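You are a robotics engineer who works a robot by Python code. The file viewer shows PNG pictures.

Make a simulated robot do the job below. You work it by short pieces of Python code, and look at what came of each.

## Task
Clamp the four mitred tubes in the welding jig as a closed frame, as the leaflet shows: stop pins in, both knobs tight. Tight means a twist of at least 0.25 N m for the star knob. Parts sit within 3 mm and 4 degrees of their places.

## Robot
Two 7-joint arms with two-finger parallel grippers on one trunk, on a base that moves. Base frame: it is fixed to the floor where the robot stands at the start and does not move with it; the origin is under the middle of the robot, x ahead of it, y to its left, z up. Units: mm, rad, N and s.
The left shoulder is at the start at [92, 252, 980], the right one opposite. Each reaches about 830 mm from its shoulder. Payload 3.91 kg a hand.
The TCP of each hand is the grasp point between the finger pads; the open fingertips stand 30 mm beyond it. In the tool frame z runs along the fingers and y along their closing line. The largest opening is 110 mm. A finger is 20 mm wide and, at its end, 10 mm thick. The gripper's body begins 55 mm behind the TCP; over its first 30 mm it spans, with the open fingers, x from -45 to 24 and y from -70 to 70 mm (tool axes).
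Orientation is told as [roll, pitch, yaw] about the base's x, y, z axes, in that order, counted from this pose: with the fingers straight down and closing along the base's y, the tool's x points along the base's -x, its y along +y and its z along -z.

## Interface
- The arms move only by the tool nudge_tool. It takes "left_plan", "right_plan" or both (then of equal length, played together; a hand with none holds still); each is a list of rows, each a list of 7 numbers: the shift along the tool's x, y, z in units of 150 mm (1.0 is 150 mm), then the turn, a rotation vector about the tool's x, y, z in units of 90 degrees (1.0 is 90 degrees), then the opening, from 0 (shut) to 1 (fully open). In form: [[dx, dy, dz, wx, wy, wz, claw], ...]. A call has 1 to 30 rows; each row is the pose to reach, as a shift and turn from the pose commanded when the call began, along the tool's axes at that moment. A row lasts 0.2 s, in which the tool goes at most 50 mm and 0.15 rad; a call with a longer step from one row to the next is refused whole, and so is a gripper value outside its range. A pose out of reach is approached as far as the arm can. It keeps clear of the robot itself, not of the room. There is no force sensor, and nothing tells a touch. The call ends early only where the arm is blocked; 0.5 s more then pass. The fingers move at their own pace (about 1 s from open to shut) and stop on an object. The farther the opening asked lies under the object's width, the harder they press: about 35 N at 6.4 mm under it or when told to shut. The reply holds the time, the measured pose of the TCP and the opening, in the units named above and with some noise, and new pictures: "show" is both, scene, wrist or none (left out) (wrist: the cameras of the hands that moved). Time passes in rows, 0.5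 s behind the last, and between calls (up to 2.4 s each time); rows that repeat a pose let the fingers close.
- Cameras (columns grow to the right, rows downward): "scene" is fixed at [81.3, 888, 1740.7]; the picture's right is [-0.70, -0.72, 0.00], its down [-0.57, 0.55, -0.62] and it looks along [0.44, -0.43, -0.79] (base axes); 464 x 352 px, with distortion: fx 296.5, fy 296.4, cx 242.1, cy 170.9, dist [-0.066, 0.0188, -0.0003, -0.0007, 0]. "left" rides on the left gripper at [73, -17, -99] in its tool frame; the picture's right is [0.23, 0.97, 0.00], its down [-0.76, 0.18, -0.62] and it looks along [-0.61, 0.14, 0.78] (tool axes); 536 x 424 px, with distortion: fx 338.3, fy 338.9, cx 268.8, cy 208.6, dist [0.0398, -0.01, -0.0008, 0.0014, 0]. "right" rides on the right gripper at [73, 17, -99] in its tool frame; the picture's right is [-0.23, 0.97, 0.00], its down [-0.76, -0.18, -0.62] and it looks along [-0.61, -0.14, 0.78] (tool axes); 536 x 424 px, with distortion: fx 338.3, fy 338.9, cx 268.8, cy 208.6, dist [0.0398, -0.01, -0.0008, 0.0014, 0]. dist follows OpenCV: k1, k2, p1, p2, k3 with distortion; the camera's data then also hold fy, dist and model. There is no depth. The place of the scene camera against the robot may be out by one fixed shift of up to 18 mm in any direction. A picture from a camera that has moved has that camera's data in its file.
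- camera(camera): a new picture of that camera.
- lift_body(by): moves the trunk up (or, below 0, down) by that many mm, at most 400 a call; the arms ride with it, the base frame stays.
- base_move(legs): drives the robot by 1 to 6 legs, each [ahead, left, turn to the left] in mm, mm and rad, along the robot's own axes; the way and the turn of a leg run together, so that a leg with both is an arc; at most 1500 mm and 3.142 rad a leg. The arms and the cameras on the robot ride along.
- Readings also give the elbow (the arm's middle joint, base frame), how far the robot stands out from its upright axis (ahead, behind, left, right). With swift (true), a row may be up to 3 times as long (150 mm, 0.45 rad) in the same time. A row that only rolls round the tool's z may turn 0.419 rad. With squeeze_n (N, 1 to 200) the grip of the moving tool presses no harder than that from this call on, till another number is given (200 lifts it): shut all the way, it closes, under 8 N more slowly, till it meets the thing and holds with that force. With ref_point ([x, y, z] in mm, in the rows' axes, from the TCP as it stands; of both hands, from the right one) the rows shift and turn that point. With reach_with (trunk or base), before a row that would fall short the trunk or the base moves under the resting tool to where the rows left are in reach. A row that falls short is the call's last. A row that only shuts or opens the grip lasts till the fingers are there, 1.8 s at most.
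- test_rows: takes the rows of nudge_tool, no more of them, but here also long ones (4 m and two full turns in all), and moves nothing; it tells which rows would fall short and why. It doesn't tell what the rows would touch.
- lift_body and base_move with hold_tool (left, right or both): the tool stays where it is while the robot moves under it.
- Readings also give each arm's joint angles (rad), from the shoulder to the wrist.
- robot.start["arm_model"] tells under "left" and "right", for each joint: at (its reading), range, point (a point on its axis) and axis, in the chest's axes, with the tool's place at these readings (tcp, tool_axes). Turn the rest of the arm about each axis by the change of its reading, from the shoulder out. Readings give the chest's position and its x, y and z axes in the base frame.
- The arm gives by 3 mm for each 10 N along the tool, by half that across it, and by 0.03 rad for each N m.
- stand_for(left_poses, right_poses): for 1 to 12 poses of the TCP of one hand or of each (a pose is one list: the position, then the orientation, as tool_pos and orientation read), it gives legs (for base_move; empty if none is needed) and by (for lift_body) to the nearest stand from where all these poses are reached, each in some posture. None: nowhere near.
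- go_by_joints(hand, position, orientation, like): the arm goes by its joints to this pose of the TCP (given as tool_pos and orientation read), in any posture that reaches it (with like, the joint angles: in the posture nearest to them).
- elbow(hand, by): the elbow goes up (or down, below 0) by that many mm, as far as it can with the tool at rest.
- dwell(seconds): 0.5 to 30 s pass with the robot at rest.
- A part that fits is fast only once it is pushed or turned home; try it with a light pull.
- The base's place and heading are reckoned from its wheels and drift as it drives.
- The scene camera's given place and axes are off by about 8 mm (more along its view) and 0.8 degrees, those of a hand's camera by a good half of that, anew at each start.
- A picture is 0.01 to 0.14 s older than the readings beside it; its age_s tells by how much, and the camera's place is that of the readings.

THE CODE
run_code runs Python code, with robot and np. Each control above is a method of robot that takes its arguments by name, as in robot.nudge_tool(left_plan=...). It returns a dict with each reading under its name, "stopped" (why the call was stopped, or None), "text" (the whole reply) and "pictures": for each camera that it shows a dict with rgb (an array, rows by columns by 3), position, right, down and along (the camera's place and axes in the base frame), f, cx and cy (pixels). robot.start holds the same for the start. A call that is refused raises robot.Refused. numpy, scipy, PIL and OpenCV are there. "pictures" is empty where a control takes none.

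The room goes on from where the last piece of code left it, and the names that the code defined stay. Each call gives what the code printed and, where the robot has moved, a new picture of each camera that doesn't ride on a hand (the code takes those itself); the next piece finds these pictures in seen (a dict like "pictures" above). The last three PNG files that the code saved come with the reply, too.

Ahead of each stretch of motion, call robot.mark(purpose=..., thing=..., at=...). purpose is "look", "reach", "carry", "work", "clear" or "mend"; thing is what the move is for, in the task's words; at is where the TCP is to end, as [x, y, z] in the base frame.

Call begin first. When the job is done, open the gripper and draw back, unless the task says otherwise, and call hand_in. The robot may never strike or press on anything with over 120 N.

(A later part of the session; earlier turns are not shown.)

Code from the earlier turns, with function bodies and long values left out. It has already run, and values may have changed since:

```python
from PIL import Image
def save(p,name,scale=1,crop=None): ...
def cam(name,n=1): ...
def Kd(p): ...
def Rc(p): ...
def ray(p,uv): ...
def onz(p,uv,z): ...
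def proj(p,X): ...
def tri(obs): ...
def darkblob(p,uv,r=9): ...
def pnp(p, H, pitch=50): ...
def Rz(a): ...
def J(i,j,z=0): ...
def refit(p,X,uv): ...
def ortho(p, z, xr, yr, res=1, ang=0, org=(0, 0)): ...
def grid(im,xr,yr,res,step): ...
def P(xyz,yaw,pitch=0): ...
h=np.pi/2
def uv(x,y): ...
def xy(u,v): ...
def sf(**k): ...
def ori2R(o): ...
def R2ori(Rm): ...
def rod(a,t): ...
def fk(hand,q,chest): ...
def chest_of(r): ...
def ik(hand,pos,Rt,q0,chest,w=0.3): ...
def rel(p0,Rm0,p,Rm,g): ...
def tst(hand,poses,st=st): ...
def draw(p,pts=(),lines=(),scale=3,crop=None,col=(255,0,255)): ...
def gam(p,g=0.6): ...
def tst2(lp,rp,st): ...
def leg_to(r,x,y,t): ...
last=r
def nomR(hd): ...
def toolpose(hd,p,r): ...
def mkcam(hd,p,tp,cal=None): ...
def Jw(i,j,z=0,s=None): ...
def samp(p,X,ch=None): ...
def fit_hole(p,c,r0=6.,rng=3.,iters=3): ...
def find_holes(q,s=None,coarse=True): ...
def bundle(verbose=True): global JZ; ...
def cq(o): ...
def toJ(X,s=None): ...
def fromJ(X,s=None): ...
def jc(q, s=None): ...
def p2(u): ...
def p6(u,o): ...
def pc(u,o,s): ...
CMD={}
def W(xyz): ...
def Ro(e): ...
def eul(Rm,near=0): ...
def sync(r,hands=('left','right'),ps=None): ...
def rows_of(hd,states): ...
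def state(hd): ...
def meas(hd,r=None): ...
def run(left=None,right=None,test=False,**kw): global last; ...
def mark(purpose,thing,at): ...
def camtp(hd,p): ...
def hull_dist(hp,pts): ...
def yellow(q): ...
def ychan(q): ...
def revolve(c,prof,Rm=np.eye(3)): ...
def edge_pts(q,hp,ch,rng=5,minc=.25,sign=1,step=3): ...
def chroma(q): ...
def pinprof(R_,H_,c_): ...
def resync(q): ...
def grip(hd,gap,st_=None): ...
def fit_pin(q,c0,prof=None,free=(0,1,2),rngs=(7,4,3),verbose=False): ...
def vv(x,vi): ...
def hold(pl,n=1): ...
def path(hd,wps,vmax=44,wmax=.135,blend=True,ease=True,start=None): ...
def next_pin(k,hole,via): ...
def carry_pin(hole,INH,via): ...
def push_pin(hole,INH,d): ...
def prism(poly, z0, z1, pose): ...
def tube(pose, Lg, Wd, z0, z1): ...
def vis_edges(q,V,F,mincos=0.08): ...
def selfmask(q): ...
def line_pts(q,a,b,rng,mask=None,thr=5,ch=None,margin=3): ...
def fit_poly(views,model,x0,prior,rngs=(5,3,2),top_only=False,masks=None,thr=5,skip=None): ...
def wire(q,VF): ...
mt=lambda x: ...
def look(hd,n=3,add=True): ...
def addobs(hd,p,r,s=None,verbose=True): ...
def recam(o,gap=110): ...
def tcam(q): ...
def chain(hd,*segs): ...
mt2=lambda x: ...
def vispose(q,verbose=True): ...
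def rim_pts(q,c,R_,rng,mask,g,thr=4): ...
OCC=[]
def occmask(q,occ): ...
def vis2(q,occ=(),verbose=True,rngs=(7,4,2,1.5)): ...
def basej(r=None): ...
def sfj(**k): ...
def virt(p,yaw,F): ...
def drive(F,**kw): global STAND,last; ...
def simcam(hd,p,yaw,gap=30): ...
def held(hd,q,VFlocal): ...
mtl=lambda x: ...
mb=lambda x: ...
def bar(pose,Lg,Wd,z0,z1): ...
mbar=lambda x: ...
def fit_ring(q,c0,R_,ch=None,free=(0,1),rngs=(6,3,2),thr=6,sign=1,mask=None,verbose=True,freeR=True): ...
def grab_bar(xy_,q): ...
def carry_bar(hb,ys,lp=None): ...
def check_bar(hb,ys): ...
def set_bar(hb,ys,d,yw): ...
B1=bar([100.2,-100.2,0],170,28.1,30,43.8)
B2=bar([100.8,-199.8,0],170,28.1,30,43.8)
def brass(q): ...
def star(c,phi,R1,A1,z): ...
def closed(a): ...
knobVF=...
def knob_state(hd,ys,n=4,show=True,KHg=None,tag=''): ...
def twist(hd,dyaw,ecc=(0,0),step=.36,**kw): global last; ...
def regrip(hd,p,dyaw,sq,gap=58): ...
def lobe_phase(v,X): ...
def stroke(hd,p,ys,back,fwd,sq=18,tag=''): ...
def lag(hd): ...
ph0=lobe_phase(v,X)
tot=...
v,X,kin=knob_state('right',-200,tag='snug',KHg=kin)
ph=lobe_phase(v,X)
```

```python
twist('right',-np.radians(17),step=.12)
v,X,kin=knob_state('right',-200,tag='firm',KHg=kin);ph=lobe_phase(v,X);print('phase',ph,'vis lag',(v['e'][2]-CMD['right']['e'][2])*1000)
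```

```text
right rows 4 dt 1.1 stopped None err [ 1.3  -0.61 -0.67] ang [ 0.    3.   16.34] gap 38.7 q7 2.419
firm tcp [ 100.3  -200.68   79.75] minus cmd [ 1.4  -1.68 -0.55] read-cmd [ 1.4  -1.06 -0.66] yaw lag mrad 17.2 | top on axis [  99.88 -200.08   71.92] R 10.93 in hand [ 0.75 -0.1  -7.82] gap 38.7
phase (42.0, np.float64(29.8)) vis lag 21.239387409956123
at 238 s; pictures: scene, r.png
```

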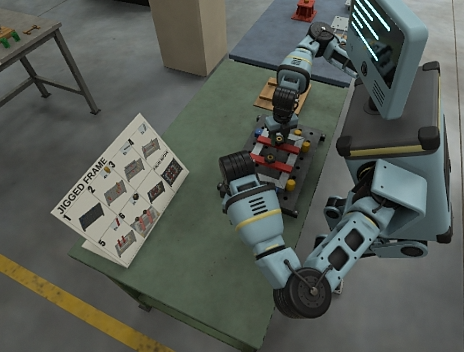

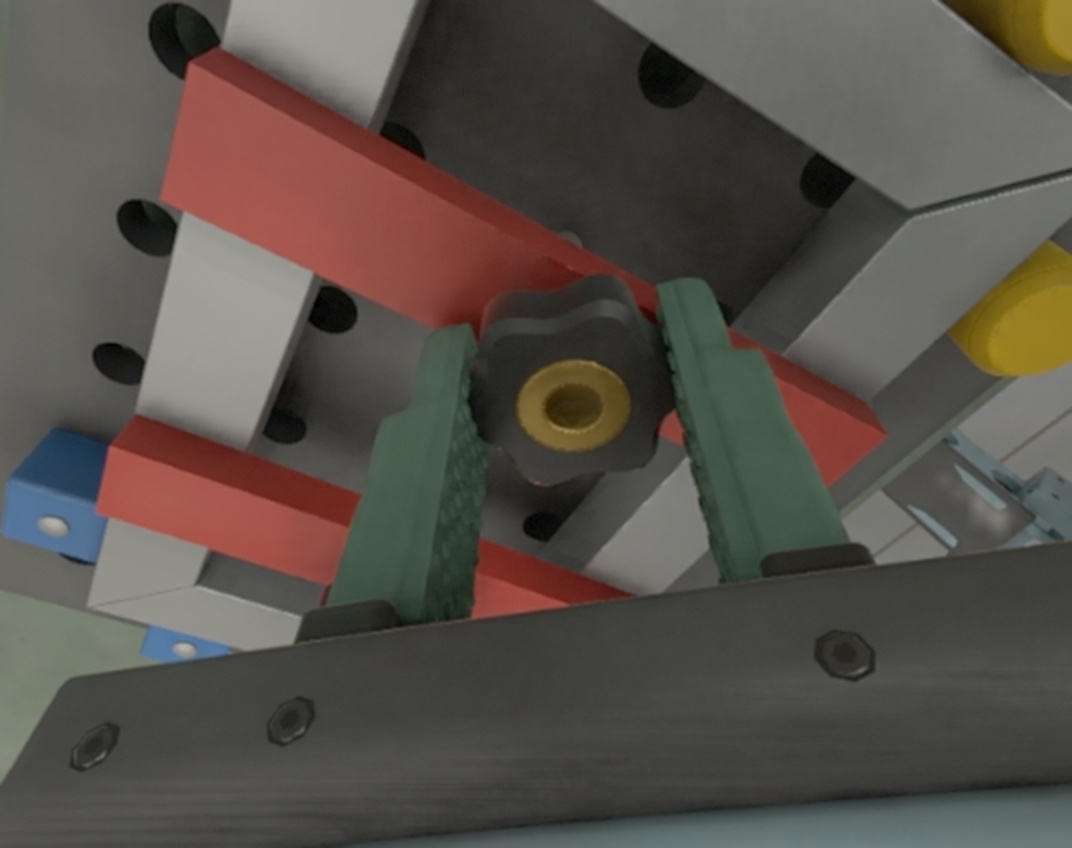

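```python
yb=meas('right')[1][2]
mark('clear','star knob',[150,-285,285])
run(right=grip('right',62),squeeze_n=200);print('spring-back',(yb-meas('right')[1][2])*1000)
c0=CMD['right']['p'].copy()
rp=path('right',[([c0[0],c0[1],120],None),([150,-285,285],None,110)],vmax=36)
if run(right=rp,test=True):
    run(right=rp)
    OCC.append(knobVF([100,-200,72]))
    qR=look('right',6,False);vR=vis2(qR)
    save(gam(vR,.7),'r.png',2)
    xr=(-60,260);yr=(-400,60)
    Image.fromarray(grid(ortho(gam(vR,.7),30,xr,yr,.4),xr,yr,.4,50)).save('top.png')
    S3=cam('scene',8);save(gam(S3,.8),'s.png',3)
```

```text
right t 238.9 at [ 100.2  -199.61   79.73] err [ 1.3  -0.61 -0.57] ang mrad [-1.    2.    1.34] gap 62.8 q [2.4, 0.278, -1.791, 1.911, -1.353, 1.354, 2.435]
spring-back 15.000000000000568
10 rows: every row is in reach
right t 241.3 at [ 149.72 -286.54  282.53] err [-0.28 -1.54 -2.47] ang mrad [ 1.   -5.   -0.66] gap 108.5 q [2.656, 0.461, -1.6, 1.639, -1.059, 1.744, 2.075]
right vis [ 151.29 -286.8   282.65] minus cmd [ 1.29 -1.8  -2.35] [ 1.93 -8.4   0.62] minus read [1.12 0.26 0.66 2.31 2.56 1.09] [((0, 0), 10), ((2, 0), 12), ((2, 1), 11), ((2, 3), 13), ((2, 4), 40), ((3, 0), 14), ((3, 3), 21), ((3, 4), 40), ((4, 0), 9), ((4, 4), 40), ((6, 0), 40), ((6, 2), 40), ((7, 0), 40), ((7, 1), 40), ((7, 2), 11)] med px 0.13
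at 241 s; pictures: scene, r.png, top.png, s.png
```

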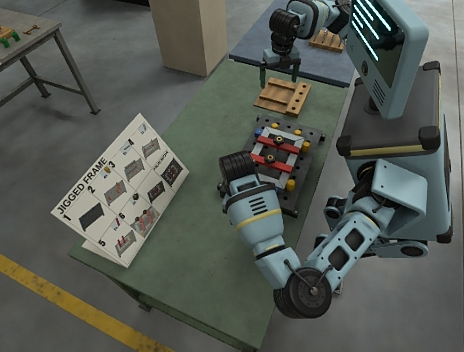

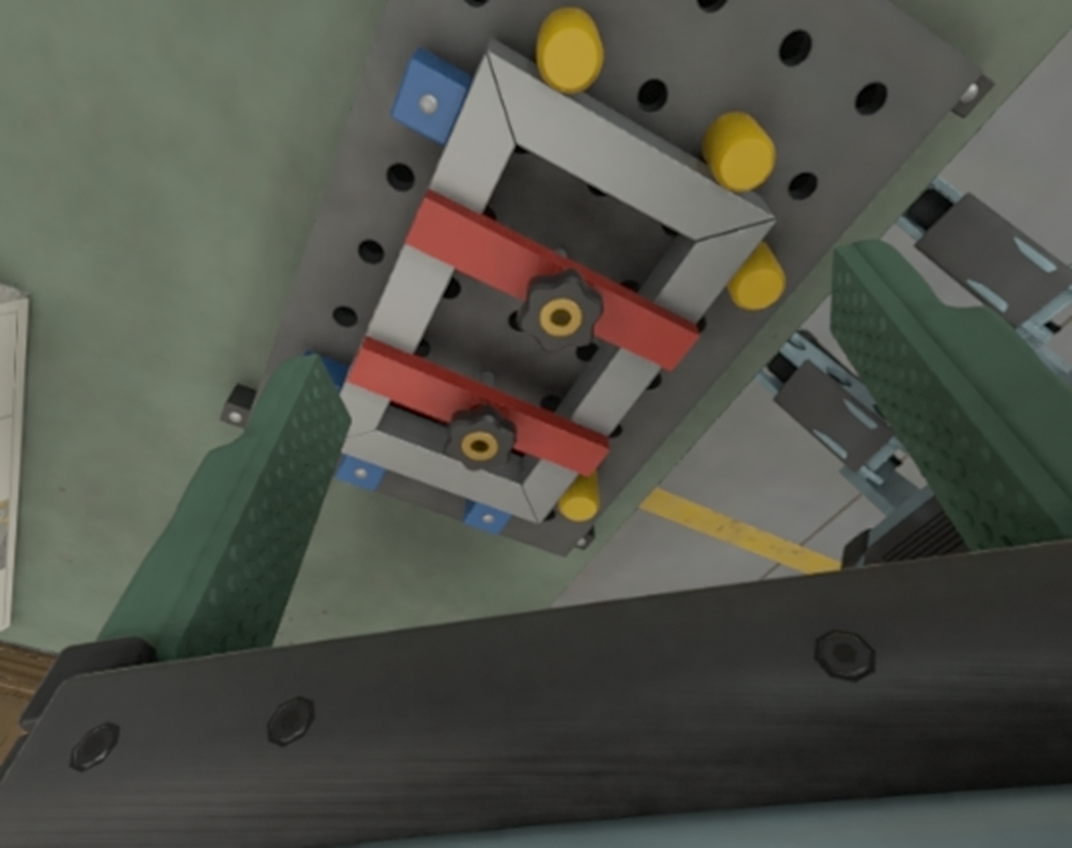

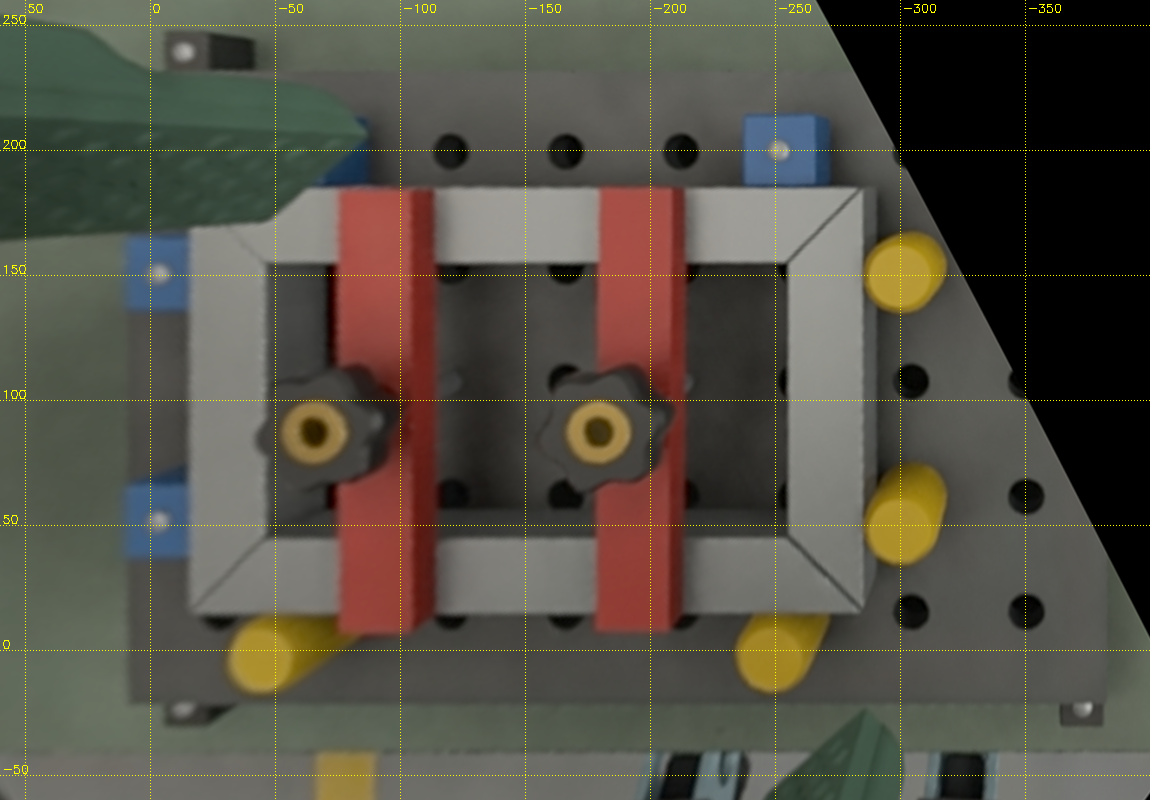

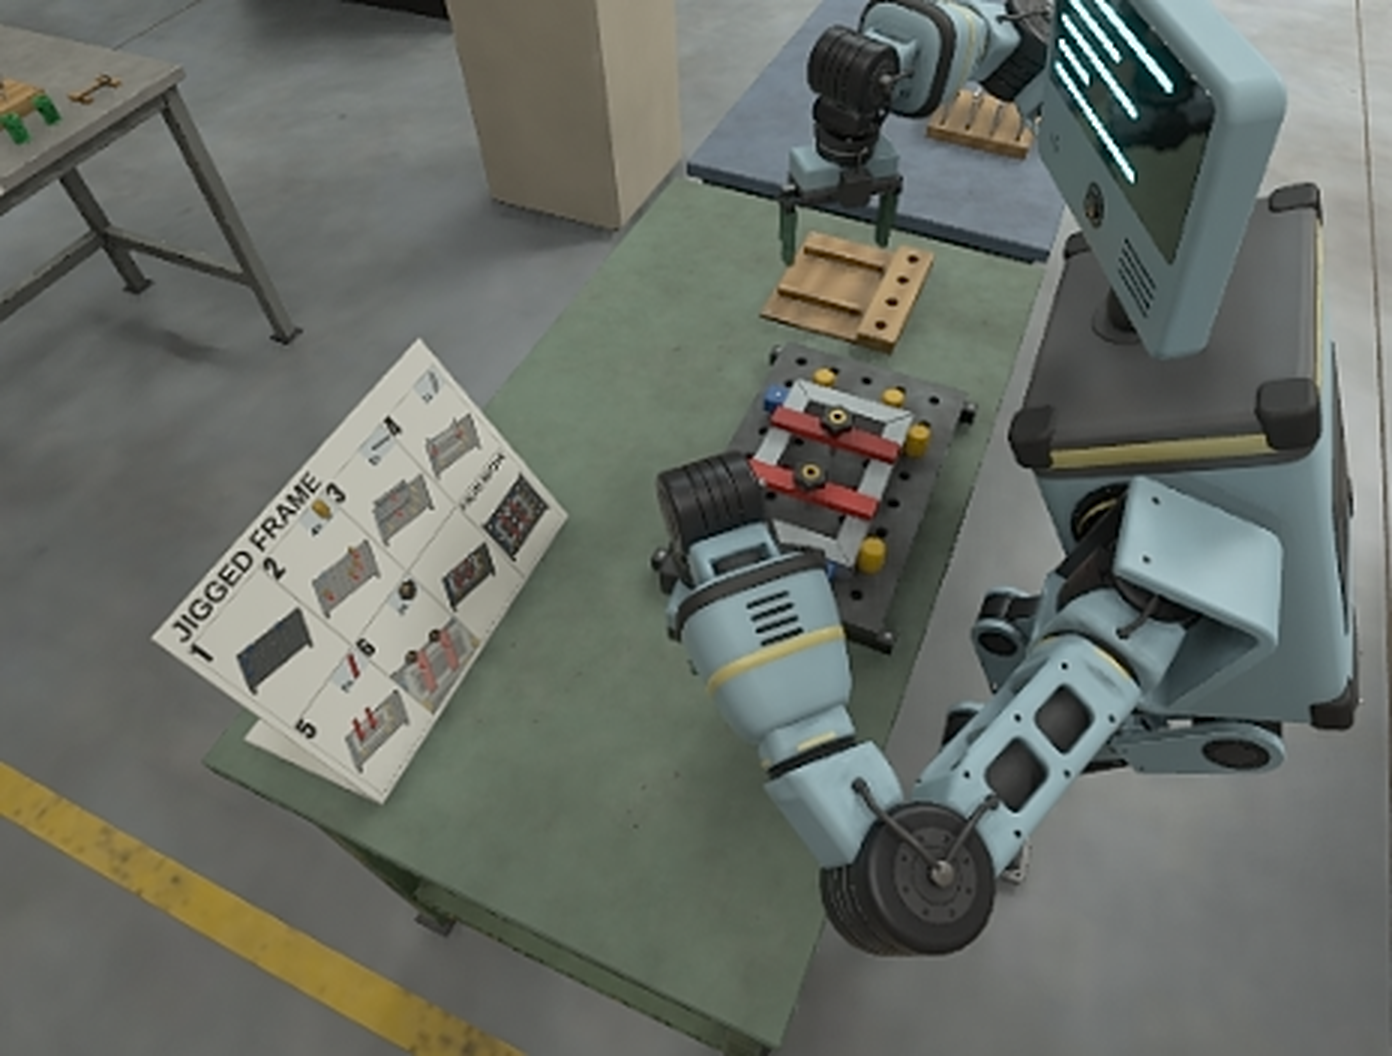

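```python
kn=[knobVF([100,-100,72]),knobVF([100,-200,72])];bars=[B1,B2]
m=[occmask(vR,kn+bars)];ms=lambda x:tube(x[:3],168,29.7,x[3]-29.7,x[3])
for n,mod,x0 in(('near',mt2,[31,-150,np.pi,29.8]),('far',mt2,[169,-150,0,29.8]),('right',ms,[100,-269,-h,29.8]),('left',ms,[100,-31,h,29.8])):
    print(n,'nominal',np.round(x0[:3],3),end=' ');fit_poly([vR],mod,x0,[3,3,.03,.01],rngs=(3,2,1.5),thr=4,top_only=True,masks=m)
for y in(-100,-200):
    print('bar',y,end=' ');fit_poly([vR],mbar,[100,y,0,170,28,13.8,43.9],[3,3,.05,.01,.01,.01,.01],rngs=(3,2),thr=6,top_only=True,masks=[occmask(vR,kn)])
    fit_ring(vR,[100,y,72],10.9,ch=brass(vR),sign=-1,rngs=(3,2))
for k in[(1,0),(5,0),(6,1),(6,3)]: print(k,end=' ');fit_pin(vR,[k[1]*50,-k[0]*50,36.2],free=(0,1),rngs=(3,2),verbose=True)
```

```text
near nominal [  31.   -150.      3.14] fit [29.77, -150.139, 3.143, 29.8] med|r| 0.14 n 98 edges [((0, 1), 41), ((0, 3), 8), ((1, 2), 14), ((2, 3), 35)]
far nominal [ 169 -150    0] fit [170.003, -151.185, 0.0, 29.8] med|r| 0.1 n 86 edges [((0, 1), 29), ((0, 3), 19), ((1, 2), 2), ((2, 3), 36)]
right nominal [ 100.   -269.     -1.57] fit [100.487, -270.028, -1.569, 29.8] med|r| 0.14 n 130 edges [((0, 1), 58), ((0, 3), 13), ((1, 2), 19), ((2, 3), 40)]
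left nominal [100.   -31.     1.57] fit [100.174, -30.5, 1.568, 29.8] med|r| 0.15 n 65 edges [((0, 1), 40), ((0, 3), 2), ((1, 2), 7), ((2, 3), 16)]
bar -100 fit [99.59, -100.477, 0.004, 170.001, 28.001, 13.8, 43.9] med|r| 0.13 n 88 edges [((0, 1), 7), ((0, 3), 41), ((1, 2), 34), ((2, 3), 6)]
ring [ 100.11 -100.25   72.     10.97] med 0.14 60
bar -200 fit [100.297, -199.788, -0.008, 170.001, 28.0, 13.8, 43.9] med|r| 0.08 n 102 edges [((0, 1), 10), ((0, 3), 45), ((1, 2), 38), ((2, 3), 9)]
ring [ 100.17 -200.29   72.     10.88] med 0.06 60
(1, 0) fit [  0.38 -50.68  36.2 ] rms 0.22 23
(5, 0) fit [  -0.14 -249.55   36.2 ] rms 0.24 31
(6, 1) fit [  50.08 -300.15   36.2 ] rms 0.22 51
(6, 3) fit [ 150.35 -299.94   36.2 ] rms 0.29 47
at 241 s; pictures: none, as the robot has not moved
```

Request:
hand_in()

```text
Handed in.
```

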